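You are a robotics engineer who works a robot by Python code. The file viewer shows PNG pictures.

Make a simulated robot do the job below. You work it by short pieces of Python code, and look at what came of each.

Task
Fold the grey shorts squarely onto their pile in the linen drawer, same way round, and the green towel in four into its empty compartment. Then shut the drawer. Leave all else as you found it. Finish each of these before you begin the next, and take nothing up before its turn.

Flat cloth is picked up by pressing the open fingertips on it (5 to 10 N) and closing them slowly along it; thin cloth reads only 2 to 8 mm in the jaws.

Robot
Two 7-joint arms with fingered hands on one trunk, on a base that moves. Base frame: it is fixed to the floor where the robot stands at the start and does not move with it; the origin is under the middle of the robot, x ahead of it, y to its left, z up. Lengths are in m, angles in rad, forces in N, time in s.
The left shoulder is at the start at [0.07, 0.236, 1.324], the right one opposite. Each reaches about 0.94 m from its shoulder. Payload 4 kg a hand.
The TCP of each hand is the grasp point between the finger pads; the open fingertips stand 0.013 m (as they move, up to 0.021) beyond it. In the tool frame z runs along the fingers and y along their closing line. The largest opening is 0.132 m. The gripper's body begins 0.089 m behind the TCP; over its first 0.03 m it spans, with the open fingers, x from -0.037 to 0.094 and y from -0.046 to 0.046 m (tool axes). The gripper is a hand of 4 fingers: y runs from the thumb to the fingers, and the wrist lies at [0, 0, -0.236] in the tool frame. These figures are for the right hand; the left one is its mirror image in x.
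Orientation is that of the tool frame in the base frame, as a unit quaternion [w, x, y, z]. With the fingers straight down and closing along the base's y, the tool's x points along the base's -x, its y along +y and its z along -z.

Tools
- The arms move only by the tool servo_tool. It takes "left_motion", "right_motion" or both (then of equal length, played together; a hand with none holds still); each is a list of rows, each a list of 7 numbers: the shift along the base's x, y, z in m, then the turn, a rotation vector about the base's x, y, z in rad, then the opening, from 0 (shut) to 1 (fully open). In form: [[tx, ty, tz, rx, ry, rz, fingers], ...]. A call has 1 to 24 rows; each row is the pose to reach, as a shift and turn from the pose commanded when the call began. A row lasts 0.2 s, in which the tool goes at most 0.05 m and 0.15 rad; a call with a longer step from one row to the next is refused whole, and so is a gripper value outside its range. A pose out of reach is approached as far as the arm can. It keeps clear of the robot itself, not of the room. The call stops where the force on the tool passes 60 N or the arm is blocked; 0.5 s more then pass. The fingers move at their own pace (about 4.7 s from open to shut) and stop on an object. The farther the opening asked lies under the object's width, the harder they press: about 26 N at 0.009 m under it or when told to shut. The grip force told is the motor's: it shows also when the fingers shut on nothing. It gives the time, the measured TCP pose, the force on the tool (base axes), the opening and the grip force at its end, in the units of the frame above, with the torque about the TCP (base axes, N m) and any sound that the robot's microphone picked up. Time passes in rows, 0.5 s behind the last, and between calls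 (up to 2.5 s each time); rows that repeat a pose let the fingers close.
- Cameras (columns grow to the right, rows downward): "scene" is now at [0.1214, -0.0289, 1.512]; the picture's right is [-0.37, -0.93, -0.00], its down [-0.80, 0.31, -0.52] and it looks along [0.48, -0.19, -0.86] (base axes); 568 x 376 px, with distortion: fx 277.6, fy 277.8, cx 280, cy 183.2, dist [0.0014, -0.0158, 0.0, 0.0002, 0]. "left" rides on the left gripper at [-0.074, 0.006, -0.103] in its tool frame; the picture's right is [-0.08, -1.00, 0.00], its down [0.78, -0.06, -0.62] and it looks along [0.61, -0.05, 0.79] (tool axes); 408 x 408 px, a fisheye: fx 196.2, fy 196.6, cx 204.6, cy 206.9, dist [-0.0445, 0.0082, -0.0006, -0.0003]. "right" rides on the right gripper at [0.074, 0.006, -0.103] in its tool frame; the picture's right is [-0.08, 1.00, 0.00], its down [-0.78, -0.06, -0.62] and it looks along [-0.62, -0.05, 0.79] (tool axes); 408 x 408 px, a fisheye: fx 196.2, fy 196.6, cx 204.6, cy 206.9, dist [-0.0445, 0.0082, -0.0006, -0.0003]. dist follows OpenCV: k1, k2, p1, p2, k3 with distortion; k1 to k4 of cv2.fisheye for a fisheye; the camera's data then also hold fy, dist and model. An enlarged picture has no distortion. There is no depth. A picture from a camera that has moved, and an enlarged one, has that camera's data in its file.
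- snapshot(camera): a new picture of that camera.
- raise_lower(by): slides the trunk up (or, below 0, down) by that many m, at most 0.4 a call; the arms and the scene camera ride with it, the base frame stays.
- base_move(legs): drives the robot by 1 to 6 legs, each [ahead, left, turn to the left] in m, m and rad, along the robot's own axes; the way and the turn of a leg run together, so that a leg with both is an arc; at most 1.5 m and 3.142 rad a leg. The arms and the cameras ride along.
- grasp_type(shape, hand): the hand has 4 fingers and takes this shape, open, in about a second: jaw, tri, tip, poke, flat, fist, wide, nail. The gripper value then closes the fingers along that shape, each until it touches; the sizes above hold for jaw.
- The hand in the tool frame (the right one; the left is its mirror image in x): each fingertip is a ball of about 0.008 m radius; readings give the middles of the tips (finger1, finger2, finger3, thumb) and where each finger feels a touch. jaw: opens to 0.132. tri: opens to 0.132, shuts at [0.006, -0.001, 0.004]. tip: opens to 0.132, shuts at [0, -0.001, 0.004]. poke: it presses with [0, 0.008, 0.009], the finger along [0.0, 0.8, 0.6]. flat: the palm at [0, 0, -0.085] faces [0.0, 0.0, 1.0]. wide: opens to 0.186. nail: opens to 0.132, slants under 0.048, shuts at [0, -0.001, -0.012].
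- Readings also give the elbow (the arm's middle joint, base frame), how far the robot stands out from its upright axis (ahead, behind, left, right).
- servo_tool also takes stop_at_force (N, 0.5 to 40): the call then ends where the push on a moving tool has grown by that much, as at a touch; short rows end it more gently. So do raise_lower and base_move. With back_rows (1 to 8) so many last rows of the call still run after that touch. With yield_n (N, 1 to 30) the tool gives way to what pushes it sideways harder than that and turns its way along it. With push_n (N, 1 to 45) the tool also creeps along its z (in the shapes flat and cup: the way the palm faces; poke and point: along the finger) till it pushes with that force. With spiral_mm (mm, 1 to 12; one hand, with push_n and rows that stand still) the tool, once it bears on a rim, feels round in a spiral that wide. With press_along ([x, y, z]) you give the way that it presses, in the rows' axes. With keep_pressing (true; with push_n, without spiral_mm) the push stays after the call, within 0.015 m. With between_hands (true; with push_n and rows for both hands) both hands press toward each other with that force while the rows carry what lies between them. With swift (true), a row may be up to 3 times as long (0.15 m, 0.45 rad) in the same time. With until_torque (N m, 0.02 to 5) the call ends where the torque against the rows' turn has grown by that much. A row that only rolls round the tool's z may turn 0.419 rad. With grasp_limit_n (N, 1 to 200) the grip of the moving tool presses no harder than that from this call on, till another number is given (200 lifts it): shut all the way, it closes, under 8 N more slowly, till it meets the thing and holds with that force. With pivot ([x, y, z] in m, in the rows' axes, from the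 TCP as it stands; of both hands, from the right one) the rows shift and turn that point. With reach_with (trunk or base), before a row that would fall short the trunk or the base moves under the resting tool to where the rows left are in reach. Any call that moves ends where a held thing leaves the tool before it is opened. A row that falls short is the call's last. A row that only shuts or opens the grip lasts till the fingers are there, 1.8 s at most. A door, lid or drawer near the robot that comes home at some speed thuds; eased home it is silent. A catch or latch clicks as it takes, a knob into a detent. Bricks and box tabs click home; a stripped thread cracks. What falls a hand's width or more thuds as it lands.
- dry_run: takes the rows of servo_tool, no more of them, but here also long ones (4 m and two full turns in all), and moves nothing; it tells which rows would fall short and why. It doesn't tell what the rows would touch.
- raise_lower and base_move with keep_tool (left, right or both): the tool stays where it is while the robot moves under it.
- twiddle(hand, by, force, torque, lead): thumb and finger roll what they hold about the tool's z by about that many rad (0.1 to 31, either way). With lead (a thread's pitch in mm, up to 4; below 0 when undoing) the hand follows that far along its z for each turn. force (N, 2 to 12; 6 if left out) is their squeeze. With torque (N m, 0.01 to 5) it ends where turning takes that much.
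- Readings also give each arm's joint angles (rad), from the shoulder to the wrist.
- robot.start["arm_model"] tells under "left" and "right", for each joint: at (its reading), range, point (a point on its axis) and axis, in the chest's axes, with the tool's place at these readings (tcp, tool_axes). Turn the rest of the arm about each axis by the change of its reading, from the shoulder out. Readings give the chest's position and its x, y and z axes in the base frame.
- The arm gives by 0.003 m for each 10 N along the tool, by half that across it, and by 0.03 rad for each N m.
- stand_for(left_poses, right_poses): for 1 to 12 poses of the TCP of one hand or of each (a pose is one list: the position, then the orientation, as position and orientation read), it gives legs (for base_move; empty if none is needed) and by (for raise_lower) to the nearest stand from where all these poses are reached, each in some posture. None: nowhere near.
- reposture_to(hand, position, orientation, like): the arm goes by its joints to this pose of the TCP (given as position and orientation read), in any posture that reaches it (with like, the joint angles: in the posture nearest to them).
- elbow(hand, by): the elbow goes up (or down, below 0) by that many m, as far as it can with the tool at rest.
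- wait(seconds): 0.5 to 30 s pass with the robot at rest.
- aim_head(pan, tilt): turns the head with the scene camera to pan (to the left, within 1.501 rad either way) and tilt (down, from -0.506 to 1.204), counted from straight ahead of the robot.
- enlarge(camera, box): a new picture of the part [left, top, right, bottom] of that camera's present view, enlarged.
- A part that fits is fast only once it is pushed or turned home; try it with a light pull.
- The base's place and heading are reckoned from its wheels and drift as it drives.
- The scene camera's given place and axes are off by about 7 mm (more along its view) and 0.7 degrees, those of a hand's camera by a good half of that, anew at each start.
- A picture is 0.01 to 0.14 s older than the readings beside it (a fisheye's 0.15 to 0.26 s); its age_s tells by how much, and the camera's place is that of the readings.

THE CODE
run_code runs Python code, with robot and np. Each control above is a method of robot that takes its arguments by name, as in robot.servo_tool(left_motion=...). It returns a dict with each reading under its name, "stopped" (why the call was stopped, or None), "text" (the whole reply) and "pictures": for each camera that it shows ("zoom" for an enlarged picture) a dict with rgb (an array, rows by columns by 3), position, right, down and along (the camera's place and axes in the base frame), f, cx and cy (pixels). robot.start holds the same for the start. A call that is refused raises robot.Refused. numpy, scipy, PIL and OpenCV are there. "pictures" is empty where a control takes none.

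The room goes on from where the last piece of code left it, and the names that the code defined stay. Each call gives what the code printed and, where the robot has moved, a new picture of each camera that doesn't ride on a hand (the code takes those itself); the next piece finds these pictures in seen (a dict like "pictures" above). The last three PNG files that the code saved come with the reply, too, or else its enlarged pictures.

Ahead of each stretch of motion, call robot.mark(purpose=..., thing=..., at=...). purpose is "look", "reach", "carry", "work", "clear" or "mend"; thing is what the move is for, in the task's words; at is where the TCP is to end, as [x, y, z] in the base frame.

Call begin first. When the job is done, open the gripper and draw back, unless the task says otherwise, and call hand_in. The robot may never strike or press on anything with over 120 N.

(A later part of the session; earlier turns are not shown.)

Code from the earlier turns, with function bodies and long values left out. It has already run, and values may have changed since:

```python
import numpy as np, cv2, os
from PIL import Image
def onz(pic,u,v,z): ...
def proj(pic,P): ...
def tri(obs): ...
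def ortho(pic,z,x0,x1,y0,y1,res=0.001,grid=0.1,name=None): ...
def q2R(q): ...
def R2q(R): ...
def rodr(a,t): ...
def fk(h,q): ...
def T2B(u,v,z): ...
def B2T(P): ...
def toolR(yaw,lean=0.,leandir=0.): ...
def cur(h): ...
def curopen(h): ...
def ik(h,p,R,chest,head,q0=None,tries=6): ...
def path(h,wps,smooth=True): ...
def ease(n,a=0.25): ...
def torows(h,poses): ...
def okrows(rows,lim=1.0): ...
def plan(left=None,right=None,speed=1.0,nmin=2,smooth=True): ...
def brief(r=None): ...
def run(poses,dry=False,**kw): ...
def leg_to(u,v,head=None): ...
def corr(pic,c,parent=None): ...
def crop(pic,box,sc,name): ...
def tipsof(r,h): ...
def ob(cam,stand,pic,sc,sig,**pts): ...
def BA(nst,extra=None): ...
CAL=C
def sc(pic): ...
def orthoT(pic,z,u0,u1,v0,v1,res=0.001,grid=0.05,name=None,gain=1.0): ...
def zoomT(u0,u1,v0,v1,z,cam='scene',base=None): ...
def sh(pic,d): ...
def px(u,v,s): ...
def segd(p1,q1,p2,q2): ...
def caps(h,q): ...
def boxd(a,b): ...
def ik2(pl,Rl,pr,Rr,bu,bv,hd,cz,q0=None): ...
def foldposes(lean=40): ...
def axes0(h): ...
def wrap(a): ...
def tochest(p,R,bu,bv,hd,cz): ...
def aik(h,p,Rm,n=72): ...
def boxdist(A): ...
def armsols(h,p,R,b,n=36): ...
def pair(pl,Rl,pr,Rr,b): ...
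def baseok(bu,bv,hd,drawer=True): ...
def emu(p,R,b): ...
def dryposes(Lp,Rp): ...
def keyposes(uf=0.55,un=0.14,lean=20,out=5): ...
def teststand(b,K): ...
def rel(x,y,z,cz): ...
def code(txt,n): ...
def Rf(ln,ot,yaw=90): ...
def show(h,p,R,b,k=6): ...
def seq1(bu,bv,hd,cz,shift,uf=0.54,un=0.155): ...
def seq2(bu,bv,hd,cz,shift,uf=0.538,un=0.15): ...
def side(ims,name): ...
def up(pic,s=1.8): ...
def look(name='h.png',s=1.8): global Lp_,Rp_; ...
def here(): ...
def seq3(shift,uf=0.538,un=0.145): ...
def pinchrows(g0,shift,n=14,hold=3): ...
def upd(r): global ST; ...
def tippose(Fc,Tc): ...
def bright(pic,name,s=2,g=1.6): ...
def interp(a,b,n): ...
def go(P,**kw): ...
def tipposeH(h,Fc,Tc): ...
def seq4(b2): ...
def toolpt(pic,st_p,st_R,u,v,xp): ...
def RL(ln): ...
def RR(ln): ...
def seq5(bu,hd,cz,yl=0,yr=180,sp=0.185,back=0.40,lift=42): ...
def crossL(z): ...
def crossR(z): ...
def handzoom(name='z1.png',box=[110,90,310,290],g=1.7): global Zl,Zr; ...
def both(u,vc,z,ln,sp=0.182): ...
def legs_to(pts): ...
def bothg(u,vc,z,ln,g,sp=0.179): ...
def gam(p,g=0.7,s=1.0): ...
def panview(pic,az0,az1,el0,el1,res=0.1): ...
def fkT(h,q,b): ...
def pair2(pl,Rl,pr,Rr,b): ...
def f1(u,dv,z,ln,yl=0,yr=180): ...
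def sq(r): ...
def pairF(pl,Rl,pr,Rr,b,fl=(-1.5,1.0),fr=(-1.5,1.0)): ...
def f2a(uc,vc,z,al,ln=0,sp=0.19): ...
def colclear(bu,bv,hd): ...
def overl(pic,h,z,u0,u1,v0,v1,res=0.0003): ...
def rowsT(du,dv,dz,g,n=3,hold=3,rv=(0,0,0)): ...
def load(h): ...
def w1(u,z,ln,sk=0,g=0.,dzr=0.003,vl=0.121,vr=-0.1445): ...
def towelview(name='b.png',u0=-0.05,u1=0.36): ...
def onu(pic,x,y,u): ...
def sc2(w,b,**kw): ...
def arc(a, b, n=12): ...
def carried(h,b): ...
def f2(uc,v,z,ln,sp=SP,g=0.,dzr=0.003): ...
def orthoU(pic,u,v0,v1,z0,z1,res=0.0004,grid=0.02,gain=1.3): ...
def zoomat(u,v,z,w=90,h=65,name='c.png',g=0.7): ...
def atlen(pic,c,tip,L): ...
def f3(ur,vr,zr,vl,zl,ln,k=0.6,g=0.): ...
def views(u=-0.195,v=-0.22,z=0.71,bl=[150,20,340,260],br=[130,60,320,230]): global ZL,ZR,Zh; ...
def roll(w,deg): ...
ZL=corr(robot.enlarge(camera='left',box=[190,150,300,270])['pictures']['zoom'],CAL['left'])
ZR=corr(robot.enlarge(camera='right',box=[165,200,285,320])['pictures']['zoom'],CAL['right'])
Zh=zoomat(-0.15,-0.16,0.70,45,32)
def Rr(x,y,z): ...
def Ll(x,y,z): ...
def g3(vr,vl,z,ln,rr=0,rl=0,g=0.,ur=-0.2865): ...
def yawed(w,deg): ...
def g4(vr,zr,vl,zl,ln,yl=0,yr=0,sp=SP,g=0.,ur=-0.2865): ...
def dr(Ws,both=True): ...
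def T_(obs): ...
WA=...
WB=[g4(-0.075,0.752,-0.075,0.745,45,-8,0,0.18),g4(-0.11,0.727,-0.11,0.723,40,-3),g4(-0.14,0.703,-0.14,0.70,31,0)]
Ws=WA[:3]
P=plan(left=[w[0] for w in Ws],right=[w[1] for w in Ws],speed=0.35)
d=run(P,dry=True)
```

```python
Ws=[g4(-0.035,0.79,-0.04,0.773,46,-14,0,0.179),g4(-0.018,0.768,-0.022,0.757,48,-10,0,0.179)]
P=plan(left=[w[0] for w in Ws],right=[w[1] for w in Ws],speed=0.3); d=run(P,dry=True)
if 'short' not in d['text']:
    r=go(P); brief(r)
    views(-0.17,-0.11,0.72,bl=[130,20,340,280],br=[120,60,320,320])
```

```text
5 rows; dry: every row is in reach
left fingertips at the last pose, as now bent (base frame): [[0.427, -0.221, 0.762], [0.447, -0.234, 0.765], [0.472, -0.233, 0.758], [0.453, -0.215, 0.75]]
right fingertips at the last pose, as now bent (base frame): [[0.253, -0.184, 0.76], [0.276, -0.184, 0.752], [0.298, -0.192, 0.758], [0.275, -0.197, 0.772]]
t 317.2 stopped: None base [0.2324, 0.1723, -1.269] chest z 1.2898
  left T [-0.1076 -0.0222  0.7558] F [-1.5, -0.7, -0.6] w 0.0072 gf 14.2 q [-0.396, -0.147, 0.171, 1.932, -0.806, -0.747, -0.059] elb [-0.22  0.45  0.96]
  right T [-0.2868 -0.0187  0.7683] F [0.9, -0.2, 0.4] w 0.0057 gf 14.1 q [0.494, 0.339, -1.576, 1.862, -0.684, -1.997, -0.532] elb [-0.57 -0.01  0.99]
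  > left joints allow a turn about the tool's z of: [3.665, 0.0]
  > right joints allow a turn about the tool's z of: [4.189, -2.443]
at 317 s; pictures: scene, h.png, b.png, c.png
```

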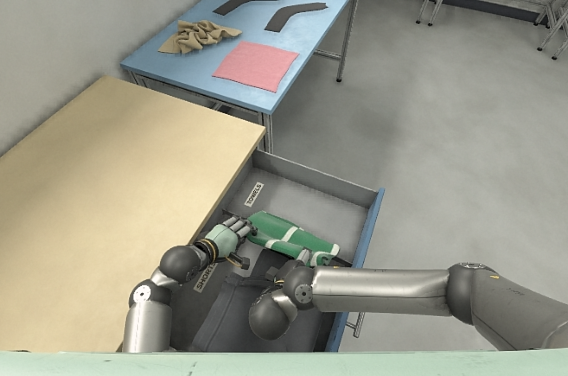

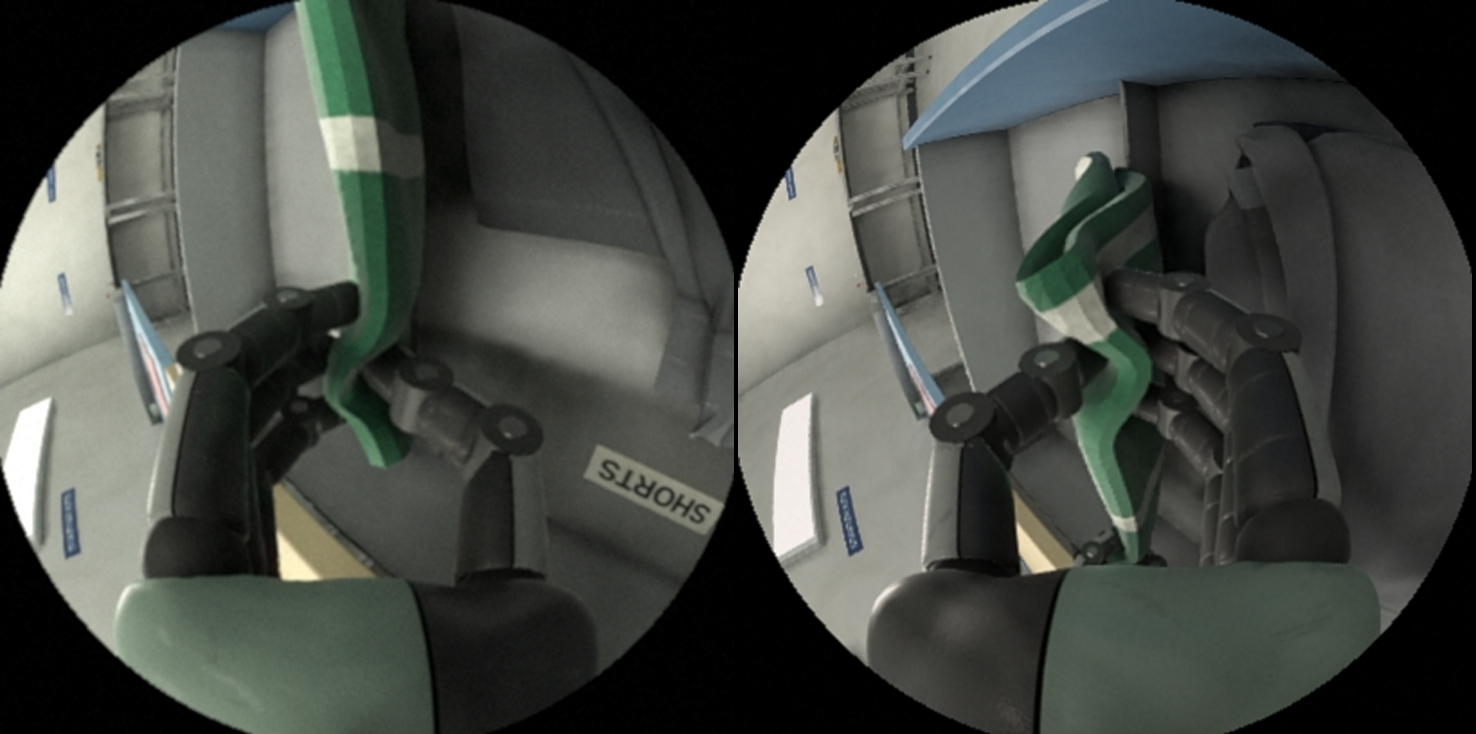

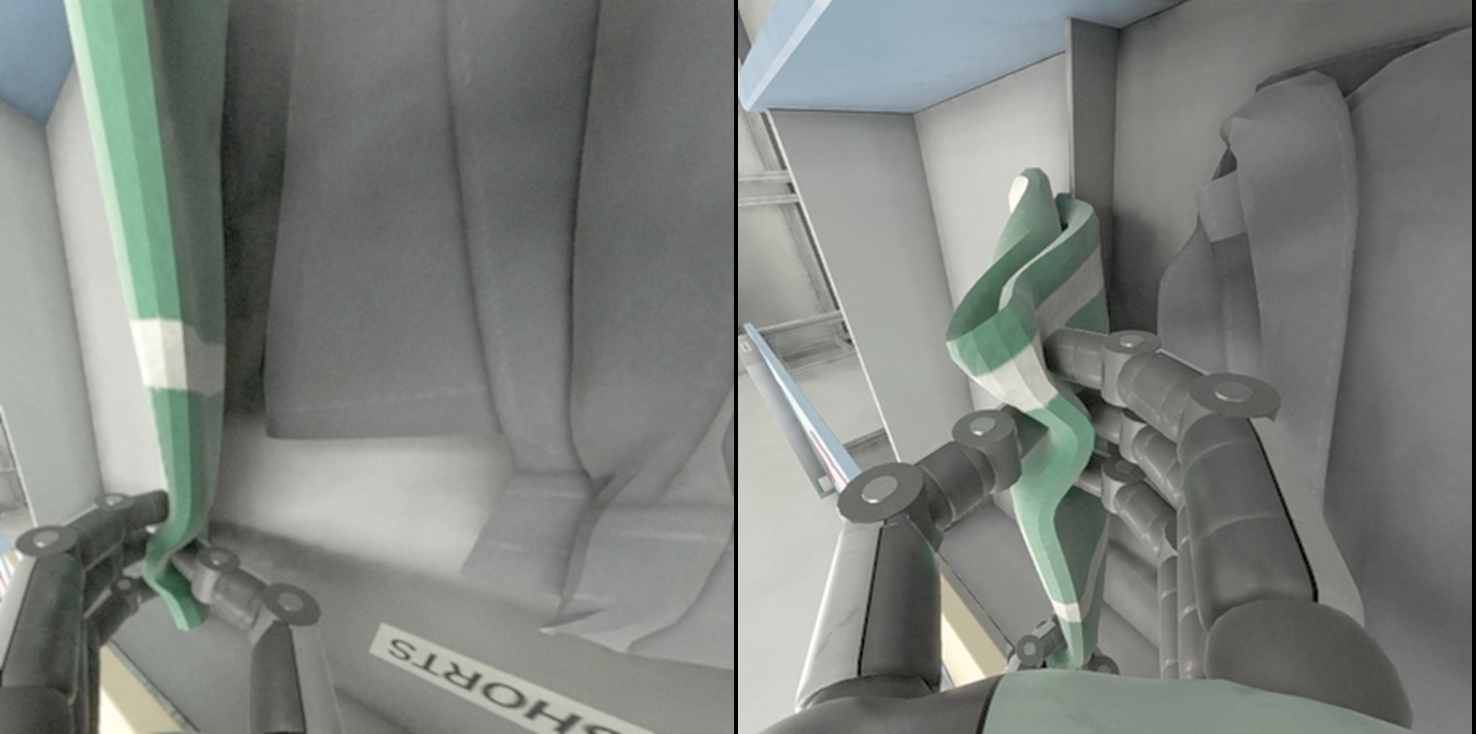

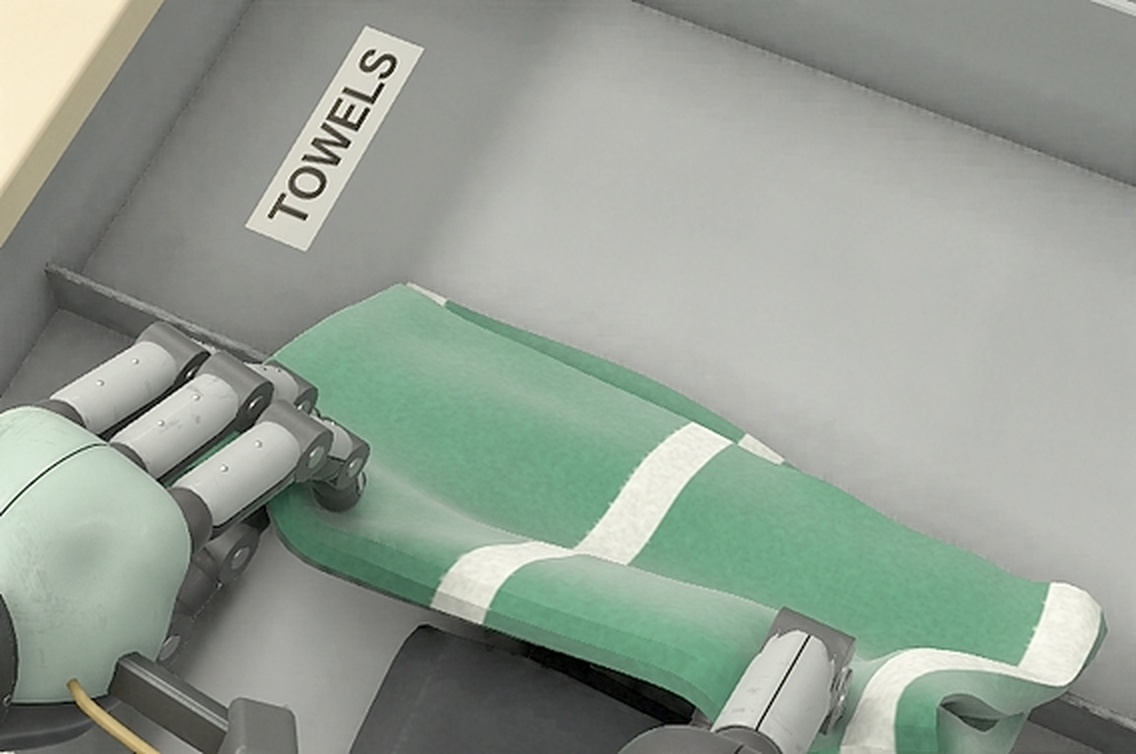

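```python
ZR2=corr(robot.enlarge(camera='right',box=[165,70,255,160])['pictures']['zoom'],CAL['right'])
Image.fromarray(gam(ZR2,0.5,2.2)).save('b.png')
Za=zoomat(-0.32,-0.10,0.70,24,17,name='a.png')
for z in (0.67,0.68,0.69,0.70): print(z,Rr(1058,196,z),Rr(1032,169,z),Rr(1100,230,z))
```

```text
0.67 [-0.347 -0.116  0.67 ] [-0.36  -0.137  0.67 ] [-0.332 -0.085  0.67 ]
0.68 [-0.348 -0.105  0.68 ] [-0.36  -0.125  0.68 ] [-0.333 -0.076  0.68 ]
0.69 [-0.348 -0.095  0.69 ] [-0.36  -0.113  0.69 ] [-0.335 -0.067  0.69 ]
0.7 [-0.349 -0.084  0.7  ] [-0.36  -0.101  0.7  ] [-0.336 -0.058  0.7  ]
at 317 s; pictures: b.png, a.png
```

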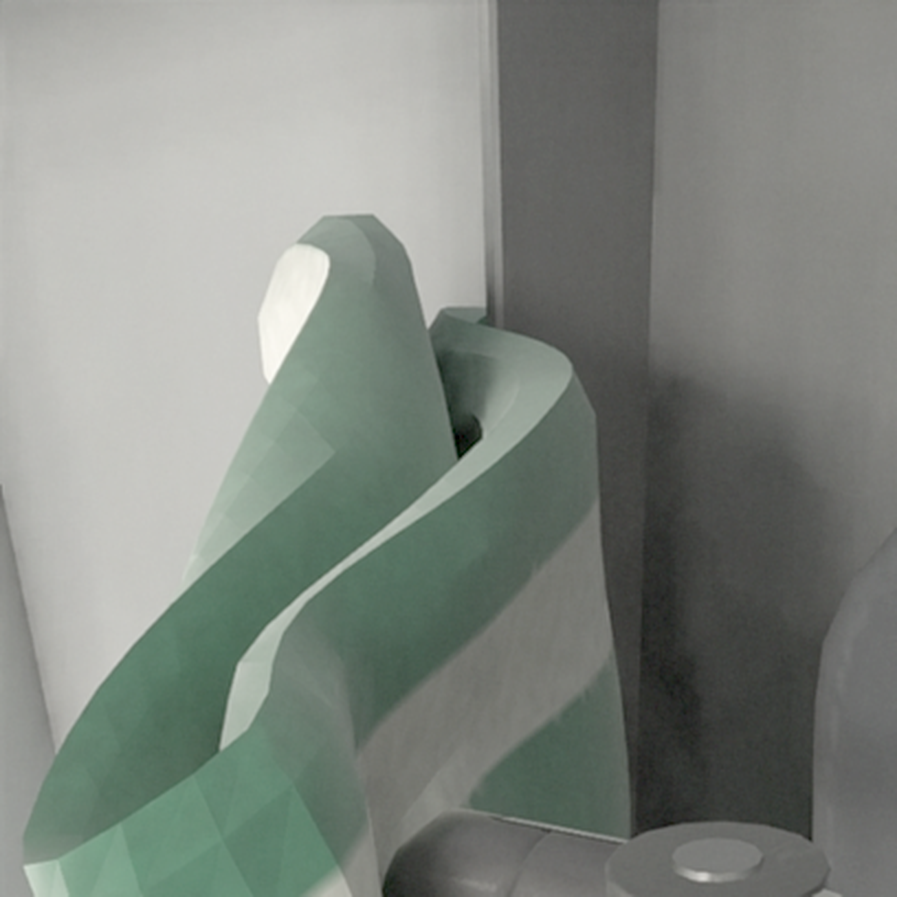

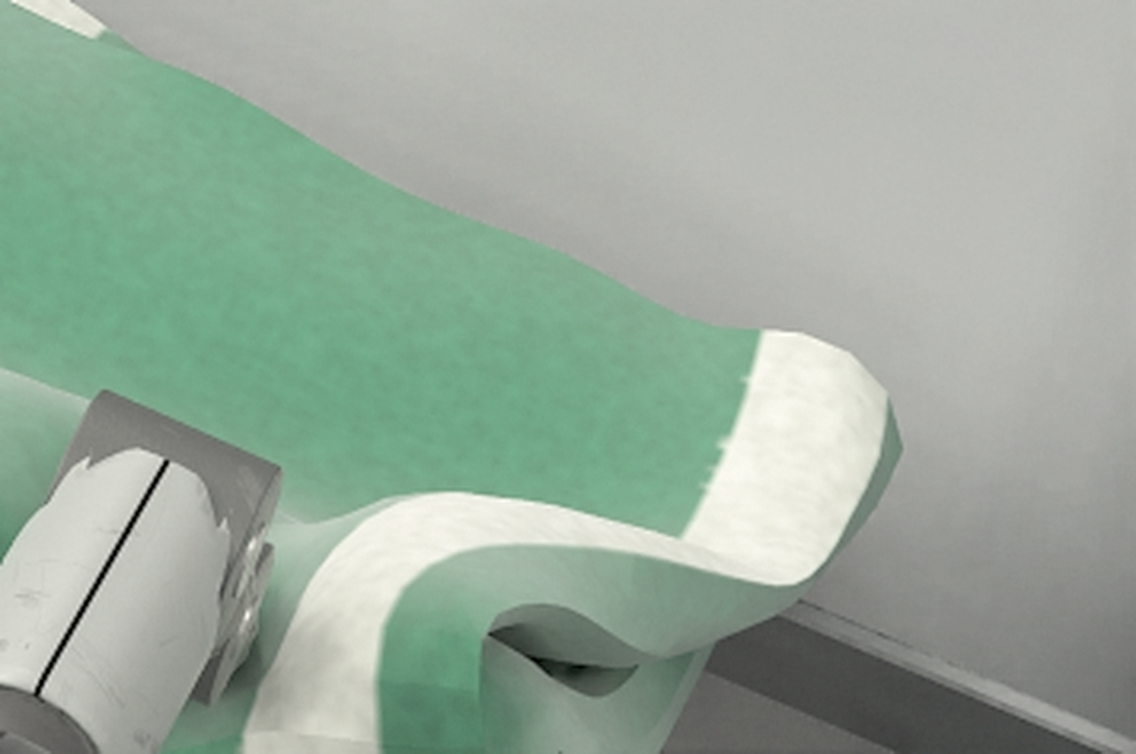

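```python
robot.mark(purpose='carry',thing='green towel',at=list(map(float,T2B(-0.196,-0.14,0.70))))
Ws=[g4(-0.042,0.752,-0.044,0.745,48,-7,0,0.18),g4(-0.078,0.737,-0.078,0.733,46,-4,0,0.18)]
P=plan(left=[w[0] for w in Ws],right=[w[1] for w in Ws],speed=0.3); d=run(P,dry=True)
if 'short' not in d['text']:
    r=go(P); brief(r)
    views(-0.19,-0.14,0.70,bl=[130,20,340,280],br=[150,60,290,200])
```

```text
6 rows; dry: every row is in reach
left fingertips at the last pose, as now bent (base frame): [[0.421, -0.279, 0.738], [0.442, -0.29, 0.741], [0.466, -0.287, 0.737], [0.446, -0.27, 0.727]]
right fingertips at the last pose, as now bent (base frame): [[0.245, -0.243, 0.729], [0.269, -0.242, 0.721], [0.291, -0.25, 0.728], [0.267, -0.256, 0.741]]
t 318.9 stopped: None base [0.2325, 0.1724, -1.269] chest z 1.2898
  left T [-0.1068 -0.0775  0.7339] F [-1.3, -0.2, -0.4] w 0.0072 gf 13.7 q [-0.316, -0.117, -0.052, 1.808, -0.351, -0.752, -0.199] elb [-0.21  0.43  0.95]
  right T [-0.2869 -0.077   0.7374] F [0.9, 0.1, 1.0] w 0.0057 gf 14.4 q [0.634, 0.398, -1.635, 1.78, -0.733, -1.751, -0.426] elb [-0.58 -0.05  1.02]
  > left joints allow a turn about the tool's z of: [4.712, 0.0]
  > right joints allow a turn about the tool's z of: [4.712, -2.967]
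at 319 s; pictures: scene, h.png, b.png, c.png
```

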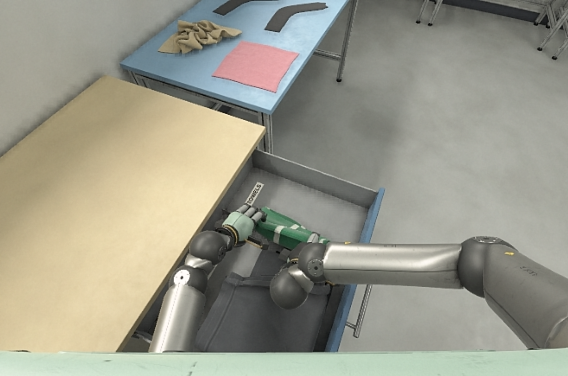

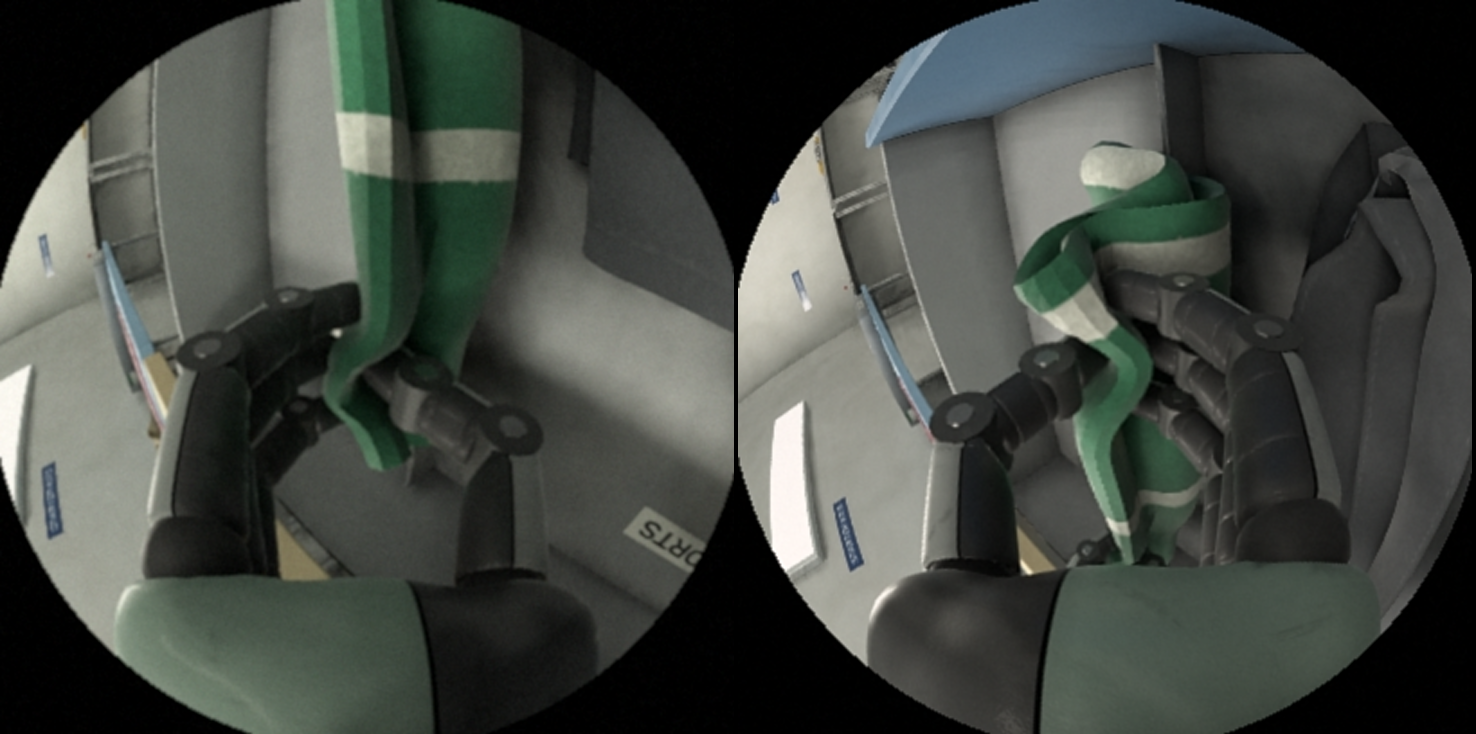

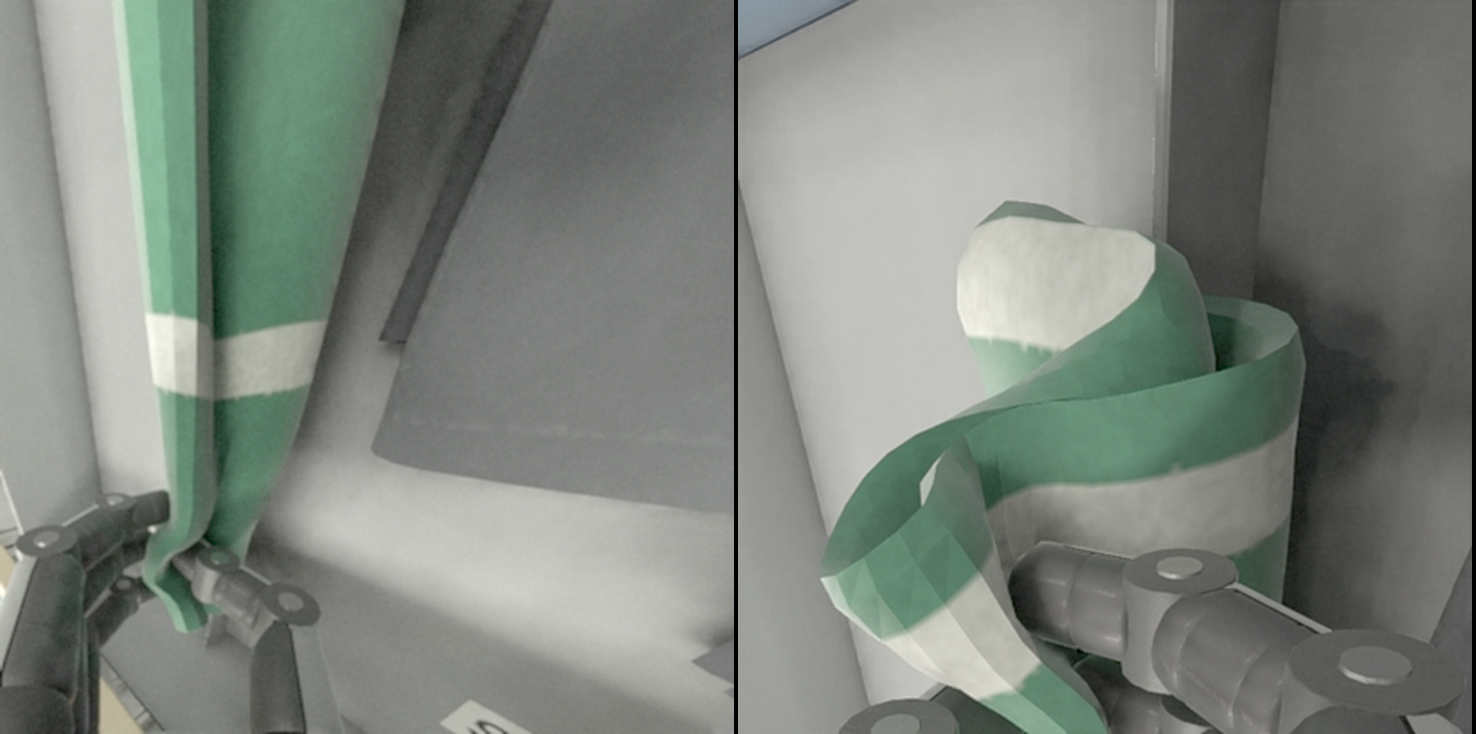

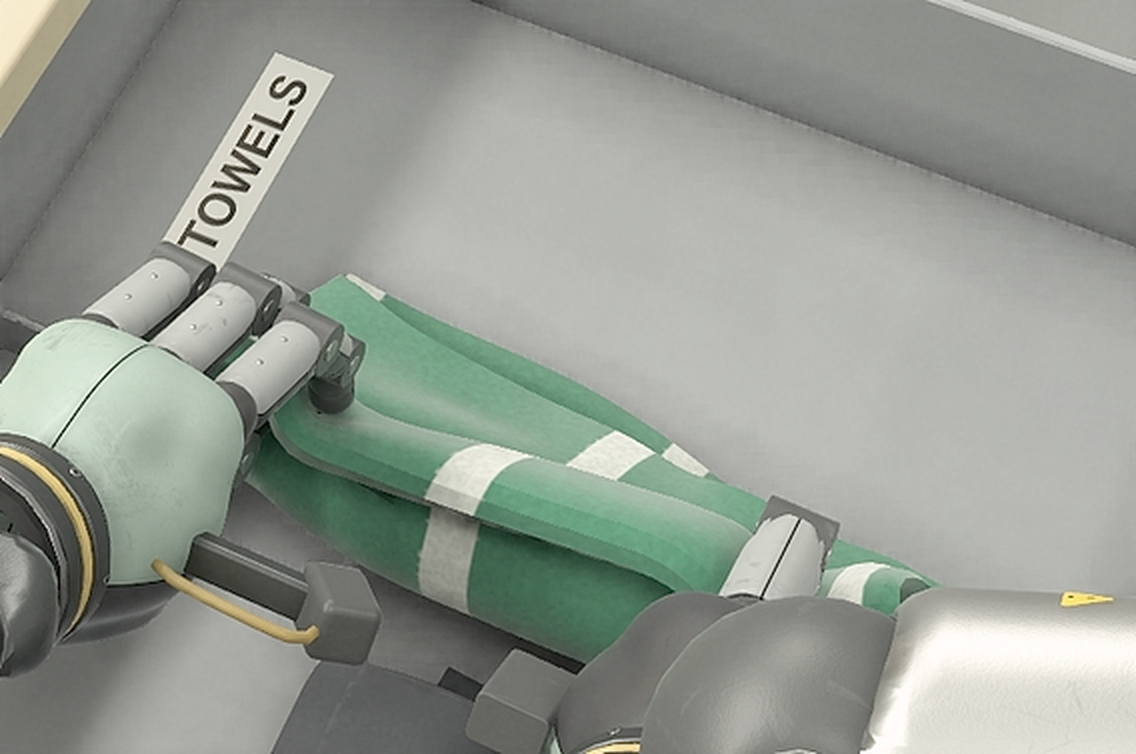

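```python
def simchain(rows,start,prm,T=None,N=11,rec=False,wall=-0.303):
    """rows: list of absolute (v,z) aims each 0.2 s. prm: dict of arrays L,c,mu,curl,damp,tau,lean"""
    L=prm['L']; M=len(L); l=L/N; g=9.81; dt=0.0004
    x=np.zeros((M,N+1,2)); x[:,:,0]=start[0]; x[:,:,1]=start[1]-l[:,None]*np.arange(N+1); vel=np.zeros_like(x)
    th0=np.zeros((M,N-1)); th0[:,-2]=np.radians(prm['curl'])*0.6; th0[:,-4]=np.radians(prm['curl'])*0.2; th0[:,-5]=np.radians(prm['curl'])*0.2
    kb=g*prm['c']**3/l/l   # per unit node mass (mass=l*rho): torque/(rho*l)
    aims=np.array([start]+list(rows)); t_=np.arange(len(aims))*0.2
    T=T or t_[-1]+1.0; f1=np.tile(np.array(start,float),(M,1)); f2_=f1.copy(); out=[]
    ks=1.5e6; pre=1.5
    for it in range(int((T+pre)/dt)):
        t=it*dt-pre; a=np.array([np.interp(t,t_,aims[:,0]),np.interp(t,t_,aims[:,1])])
        f1+=(a-f1)*dt/prm['tau'][:,None]; f2_+=(f1-f2_)*dt/prm['tau'][:,None]
        e=x[:,1:]-x[:,:-1]; n=np.linalg.norm(e,axis=2); d=e/n[...,None]
        dv_=((vel[:,1:]-vel[:,:-1])*d).sum(2)
        F=np.zeros_like(x); fs=(ks*(n-l[:,None])+150*dv_)[...,None]*d; F[:,:-1]+=fs; F[:,1:]-=fs
        ang=np.arctan2(d[...,0],-d[...,1]); nr=np.stack([-d[...,1],d[...,0]],-1)
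        om=((vel[:,1:]-vel[:,:-1])*nr).sum(2)/n
        da=(ang[:,1:]-ang[:,:-1]+np.pi)%(2*np.pi)-np.pi
        Mo=kb[:,None]*((da-th0)+0.004*(om[:,1:]-om[:,:-1]))
        tq=np.zeros((M,N)); tq[:,1:]-=Mo; tq[:,:-1]+=Mo; tq[:,0]-=0.3*kb*(ang[:,0]-np.radians(prm['lean']))
        fb=(tq/n)[...,None]*nr; F[:,1:]+=fb; F[:,:-1]-=fb
        F[...,1]-=g; F-=(prm['damp'][:,None,None]+(10 if t<-0.3 else 0))*vel
        vel+=F*dt
        pen=(x[...,1]+vel[...,1]*dt<0.656)
        jn=np.where(pen,(0.656-x[...,1])/dt-vel[...,1],0); jn=np.maximum(jn,0); vel[...,1]+=jn
        vel[...,0]-=np.clip(vel[...,0],-prm['mu'][:,None]*jn,prm['mu'][:,None]*jn)
        pw=(x[...,0]+vel[...,0]*dt<wall+0.008)&(x[...,1]<0.76)
        vel[...,0]=np.where(pw,np.maximum(vel[...,0],0),vel[...,0])
        pd=(x[...,0]+vel[...,0]*dt>-0.096)&(x[...,0]<-0.09)&(x[...,1]<0.69)
        vel[...,0]=np.where(pd,np.minimum(vel[...,0],0),vel[...,0])
        vel[:,0]=(f2_-x[:,0])/dt; x+=vel*dt
        if rec and t>=0 and it%250==0: out.append(x.copy())
    d=x[:,-1]-x[:,-2]
    return (d[:,0]<0),x,out
import itertools,time
grid=list(itertools.product([0.13,0.145],[0.025,0.035],[0.2,0.4],[12,25],[1.0,4.0],[0.06,0.11]))
G=np.array(grid); prm=dict(L=G[:,0],c=G[:,1],mu=G[:,2],curl=G[:,3],damp=G[:,4],tau=G[:,5],lean=np.full(len(G),-30.))
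def rep(name,rows,start):
    t0=time.time(); ok,x,_=simchain(rows,start,prm)
    print(name,'trail ok %.2f'%ok.mean(),'tip v',np.percentile(x[ok,-1,0],[0,50,100]).round(3) if ok.any() else '', {k:[round(ok[prm[k]==q].mean(),2) for q in np.unique(prm[k])] for k in ('L','mu','curl','damp','tau')},round(time.time()-t0,1))
def lin(a,b,n): return [tuple(np.array(a)+(np.array(b)-np.array(a))*i/n) for i in range(1,n+1)]
s=(-0.27,0.812)
rep('slow',lin(s,(-0.255,0.79),2)+lin((-0.255,0.79),(-0.2,0.765),4)+lin((-0.2,0.765),(-0.14,0.70),5),s)
s=(-0.21,0.812)
rep('swing',[(-0.258,0.812),(-0.222,0.779),(-0.186,0.746),(-0.155,0.716),(-0.14,0.70)],s)
s=(-0.275,0.812)
rep('swift',[(-0.175,0.745),(-0.145,0.712),(-0.14,0.70)],s)
```

```text
slow trail ok 0.91 tip v [-0.269 -0.251 -0.238] {'L': [np.float64(1.0), np.float64(0.81)], 'mu': [np.float64(0.81), np.float64(1.0)], 'curl': [np.float64(0.94), np.float64(0.88)], 'damp': [np.float64(0.91), np.float64(0.91)], 'tau': [np.float64(0.94), np.float64(0.88)]} 2.1
swing trail ok 0.91 tip v [-0.268 -0.253 -0.24 ] {'L': [np.float64(1.0), np.float64(0.81)], 'mu': [np.float64(0.81), np.float64(1.0)], 'curl': [np.float64(0.94), np.float64(0.88)], 'damp': [np.float64(0.97), np.float64(0.84)], 'tau': [np.float64(0.94), np.float64(0.88)]} 1.5
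swift trail ok 1.00 tip v [-0.268 -0.252 -0.227] {'L': [np.float64(1.0), np.float64(1.0)], 'mu': [np.float64(1.0), np.float64(1.0)], 'curl': [np.float64(1.0), np.float64(1.0)], 'damp': [np.float64(1.0), np.float64(1.0)], 'tau': [np.float64(1.0), np.float64(1.0)]} 1.4
at 319 s; pictures: none, as the robot has not moved
```

```python
grid=list(itertools.product([0.128,0.14,0.152],[0.025,0.035],[0.12,0.3],[25,45],[0.7,4.0],[0.05,0.09,0.125]))
G=np.array(grid); prm=dict(L=G[:,0],c=G[:,1],mu=G[:,2],curl=G[:,3],damp=G[:,4],tau=G[:,5],lean=np.full(len(G),-15.))
def rep(name,rows,start):
    t0=time.time(); ok,x,_=simchain(rows,start,prm)
    print(name,'ok %.2f'%ok.mean(),'tip',np.percentile(x[ok,-1,0],[0,50,100]).round(3) if ok.any() else '', {k:[float(round(ok[prm[k]==q].mean(),2)) for q in np.unique(prm[k])] for k in ('L','mu','curl','damp','tau')})
s=(-0.27,0.82)
rep('slow',lin(s,(-0.255,0.79),2)+lin((-0.255,0.79),(-0.2,0.765),4)+lin((-0.2,0.765),(-0.14,0.70),5),s)
s=(-0.21,0.82)
rep('swing',[(-0.258,0.82),(-0.222,0.787),(-0.186,0.754),(-0.155,0.72),(-0.14,0.70)],s)
s=(-0.275,0.82)
rep('swift1',[(-0.175,0.745),(-0.145,0.712),(-0.14,0.70)],s)
rep('swift2',[(-0.155,0.745),(-0.135,0.712),(-0.14,0.70)],s)
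rep('swift3',[(-0.235,0.805),(-0.135,0.72),(-0.14,0.70)],s)
s=(-0.275,0.835)
rep('swift4',[(-0.165,0.74),(-0.135,0.71),(-0.14,0.70)],s)
for z in (0.822,0.84):
    s=(-0.20,z)
    rep('pre1 %.3f'%z,[(-0.27,z),(-0.19,z-0.075),(-0.145,0.715),(-0.14,0.70)],s)
    rep('pre2 %.3f'%z,[(-0.27,z),(-0.17,z-0.095),(-0.14,0.71),(-0.14,0.70)],s)
    rep('pre3 %.3f'%z,[(-0.25,z),(-0.255,z-0.005),(-0.17,z-0.085),(-0.14,0.71),(-0.14,0.70)],s)
```

```text
slow ok 0.44 tip [-0.274 -0.253 -0.238] {'L': [0.5, 0.5, 0.33], 'mu': [0.0, 0.89], 'curl': [0.47, 0.42], 'damp': [0.43, 0.46], 'tau': [0.46, 0.44, 0.44]}
swing ok 0.79 tip [-0.274 -0.253 -0.222] {'L': [0.83, 0.94, 0.6], 'mu': [0.6, 0.99], 'curl': [0.86, 0.72], 'damp': [0.82, 0.76], 'tau': [0.92, 0.81, 0.65]}
swift1 ok 0.89 tip [-0.273 -0.254 -0.213] {'L': [0.98, 1.0, 0.69], 'mu': [0.78, 1.0], 'curl': [0.96, 0.82], 'damp': [0.89, 0.89], 'tau': [0.92, 0.88, 0.88]}
swift2 ok 1.00 tip [-0.273 -0.251 -0.184] {'L': [1.0, 1.0, 1.0], 'mu': [1.0, 1.0], 'curl': [1.0, 1.0], 'damp': [1.0, 1.0], 'tau': [1.0, 1.0, 1.0]}
swift3 ok 0.90 tip [-0.273 -0.25  -0.214] {'L': [0.96, 0.88, 0.85], 'mu': [0.79, 1.0], 'curl': [1.0, 0.79], 'damp': [0.83, 0.96], 'tau': [0.92, 0.92, 0.85]}
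swift4 ok 0.99 tip [-0.274 -0.254 -0.198] {'L': [0.98, 1.0, 1.0], 'mu': [0.99, 1.0], 'curl': [1.0, 0.99], 'damp': [0.99, 1.0], 'tau': [1.0, 1.0, 0.98]}
pre1 0.822 ok 0.74 tip [-0.272 -0.25  -0.212] {'L': [1.0, 0.83, 0.4], 'mu': [0.56, 0.93], 'curl': [0.76, 0.72], 'damp': [0.83, 0.65], 'tau': [0.79, 0.73, 0.71]}
pre2 0.822 ok 0.69 tip [-0.272 -0.247 -0.218] {'L': [1.0, 0.77, 0.29], 'mu': [0.51, 0.86], 'curl': [0.69, 0.68], 'damp': [0.81, 0.57], 'tau': [0.75, 0.69, 0.62]}
pre3 0.822 ok 0.95 tip [-0.272 -0.254 -0.198] {'L': [1.0, 1.0, 0.85], 'mu': [0.9, 1.0], 'curl': [0.96, 0.94], 'damp': [1.0, 0.9], 'tau': [1.0, 0.94, 0.92]}
pre1 0.840 ok 0.98 tip [-0.273 -0.253 -0.201] {'L': [1.0, 1.0, 0.94], 'mu': [0.96, 1.0], 'curl': [1.0, 0.96], 'damp': [1.0, 0.96], 'tau': [1.0, 0.98, 0.96]}
pre2 0.840 ok 0.93 tip [-0.273 -0.252 -0.202] {'L': [1.0, 1.0, 0.79], 'mu': [0.86, 1.0], 'curl': [0.94, 0.92], 'damp': [1.0, 0.86], 'tau': [0.94, 0.92, 0.94]}
pre3 0.840 ok 0.97 tip [-0.273 -0.253 -0.183] {'L': [0.9, 1.0, 1.0], 'mu': [0.94, 0.99], 'curl': [1.0, 0.93], 'damp': [0.94, 0.99], 'tau': [1.0, 0.98, 0.92]}
at 319 s; pictures: none, as the robot has not moved
```

```python
for s,rows in [((-0.265,0.83),[(-0.148,0.742),(-0.128,0.728)]),((-0.265,0.825),[(-0.145,0.74),(-0.128,0.728)]),((-0.27,0.835),[(-0.16,0.738),(-0.13,0.725)]),((-0.27,0.828),[(-0.155,0.735),(-0.135,0.725)])]:
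    rep(str(s),rows+[rows[-1]]*3+lin(rows[-1],(-0.14,0.70),3),s)
WH=[g4(-0.085,0.79,-0.085,0.78,45,-8,0,0.179,ur=-0.289),g4(-0.13,0.84,-0.13,0.824,45,-16,0,0.178,ur=-0.291),g4(-0.268,0.843,-0.268,0.823,45,-27,0,0.177,ur=-0.293)]
WS=[g4(-0.153,0.75,-0.153,0.733,45,-22,0,0.178,ur=-0.293),g4(-0.133,0.732,-0.133,0.725,42,-10,0,0.179,ur=-0.293)]
WF=[g4(-0.14,0.703,-0.14,0.70,31,0,ur=-0.291)]
print(dr(WH+WS+WF))
for w in WH+WS+WF: 
    p,R_,_=w[0]; print(B2T(p).round(3),'wrist',B2T(p+R_.apply([0,0,-0.236])).round(3),'corners',B2T(p+R_.apply([0.04,-0.046,-0.12])).round(3),B2T(p+R_.apply([0.0,-0.055,-0.04])).round(3),'R',B2T(w[1][0]+w[1][1].apply([0.03,0.055,-0.04])).round(3),B2T(w[1][0]+w[1][1].apply([0.094,0.02,-0.103])).round(3))
```

```text
(-0.265, 0.83) ok 0.99 tip [-0.273 -0.246 -0.168] {'L': [0.98, 1.0, 1.0], 'mu': [0.99, 1.0], 'curl': [1.0, 0.99], 'damp': [0.99, 1.0], 'tau': [1.0, 1.0, 0.98]}
(-0.265, 0.825) ok 1.00 tip [-0.273 -0.246 -0.167] {'L': [1.0, 1.0, 1.0], 'mu': [1.0, 1.0], 'curl': [1.0, 1.0], 'damp': [1.0, 1.0], 'tau': [1.0, 1.0, 1.0]}
(-0.27, 0.835) ok 0.99 tip [-0.273 -0.247 -0.186] {'L': [0.98, 1.0, 1.0], 'mu': [0.99, 1.0], 'curl': [1.0, 0.99], 'damp': [0.99, 1.0], 'tau': [1.0, 1.0, 0.98]}
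(-0.27, 0.828) ok 1.00 tip [-0.273 -0.247 -0.184] {'L': [1.0, 1.0, 1.0], 'mu': [1.0, 1.0], 'curl': [1.0, 1.0], 'damp': [1.0, 1.0], 'tau': [1.0, 1.0, 1.0]}
every row is in reach
[-0.11  -0.085  0.78 ] wrist [-0.08   0.079  0.947] corners [-0.052  0.025  0.831] [-0.101 -0.018  0.769] R [-0.319 -0.018  0.781] [-0.381  0.002  0.852]
[-0.113 -0.13   0.824] wrist [-0.056  0.027  0.99 ] corners [-0.039 -0.029  0.873] [-0.096 -0.065  0.813] R [-0.322 -0.063  0.832] [-0.38  -0.043  0.905]
[-0.117 -0.268  0.823] wrist [-0.027 -0.127  0.989] corners [-0.024 -0.184  0.871] [-0.087 -0.208  0.812] R [-0.324 -0.201  0.835] [-0.381 -0.181  0.91 ]
[-0.116 -0.153  0.733] wrist [-0.041 -0.003  0.899] corners [-0.031 -0.061  0.782] [-0.091 -0.09   0.722] R [-0.324 -0.086  0.742] [-0.382 -0.066  0.816]
[-0.114 -0.133  0.725] wrist [-0.083  0.022  0.9  ] corners [-0.053 -0.027  0.782] [-0.102 -0.066  0.718] R [-0.323 -0.065  0.726] [-0.386 -0.049  0.797]
[-0.11 -0.14  0.7 ] wrist [-0.11  -0.018  0.902] corners [-0.07  -0.039  0.779] [-0.11  -0.072  0.706] R [-0.321 -0.072  0.709] [-0.385 -0.07   0.781]
at 319 s; pictures: scene
```

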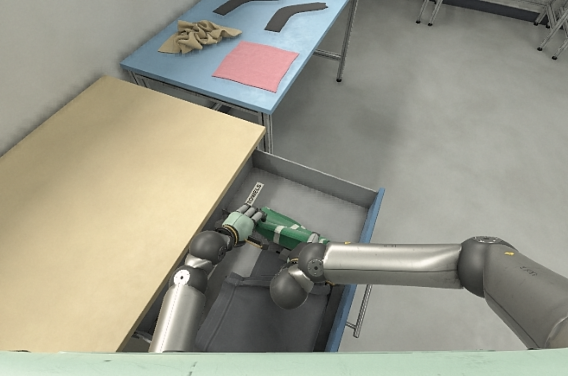

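```python
robot.mark(purpose='mend',thing='green towel',at=list(map(float,T2B(-0.205,-0.268,0.833))))
P=plan(left=[w[0] for w in WH],right=[w[1] for w in WH],speed=0.55); d=run(P,dry=True)
if 'short' not in d['text']:
    r=go(P); brief(r)
    views(-0.17,-0.26,0.74,bl=[130,20,340,280],br=[120,60,320,320])
```

```text
14 rows; dry: every row is in reach
left fingertips at the last pose, as now bent (base frame): [[0.385, -0.456, 0.828], [0.4, -0.475, 0.83], [0.423, -0.481, 0.824], [0.411, -0.458, 0.817]]
right fingertips at the last pose, as now bent (base frame): [[0.212, -0.431, 0.837], [0.234, -0.43, 0.827], [0.257, -0.437, 0.831], [0.235, -0.444, 0.846]]
t 322.2 stopped: None base [0.2325, 0.1723, -1.269] chest z 1.2901
  left T [-0.1171 -0.2681  0.8224] F [-1.1, -0.8, -0.9] w 0.0072 gf 14.0 q [0.433, -0.11, 0.019, 1.216, -0.977, -0.911, 0.141] elb [-0.1   0.2   0.99]
  right T [-0.2923 -0.2687  0.8414] F [1.2, -0.1, -0.4] w 0.0057 gf 14.0 q [0.606, 0.524, -1.031, 1.773, -0.75, -1.592, -1.061] elb [-0.62 -0.06  1.04]
  > left joints allow a turn about the tool's z of: [4.887, -0.349]
  > right joints allow a turn about the tool's z of: [5.76, -2.443]
at 323 s; pictures: scene, h.png, b.png, c.png
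```

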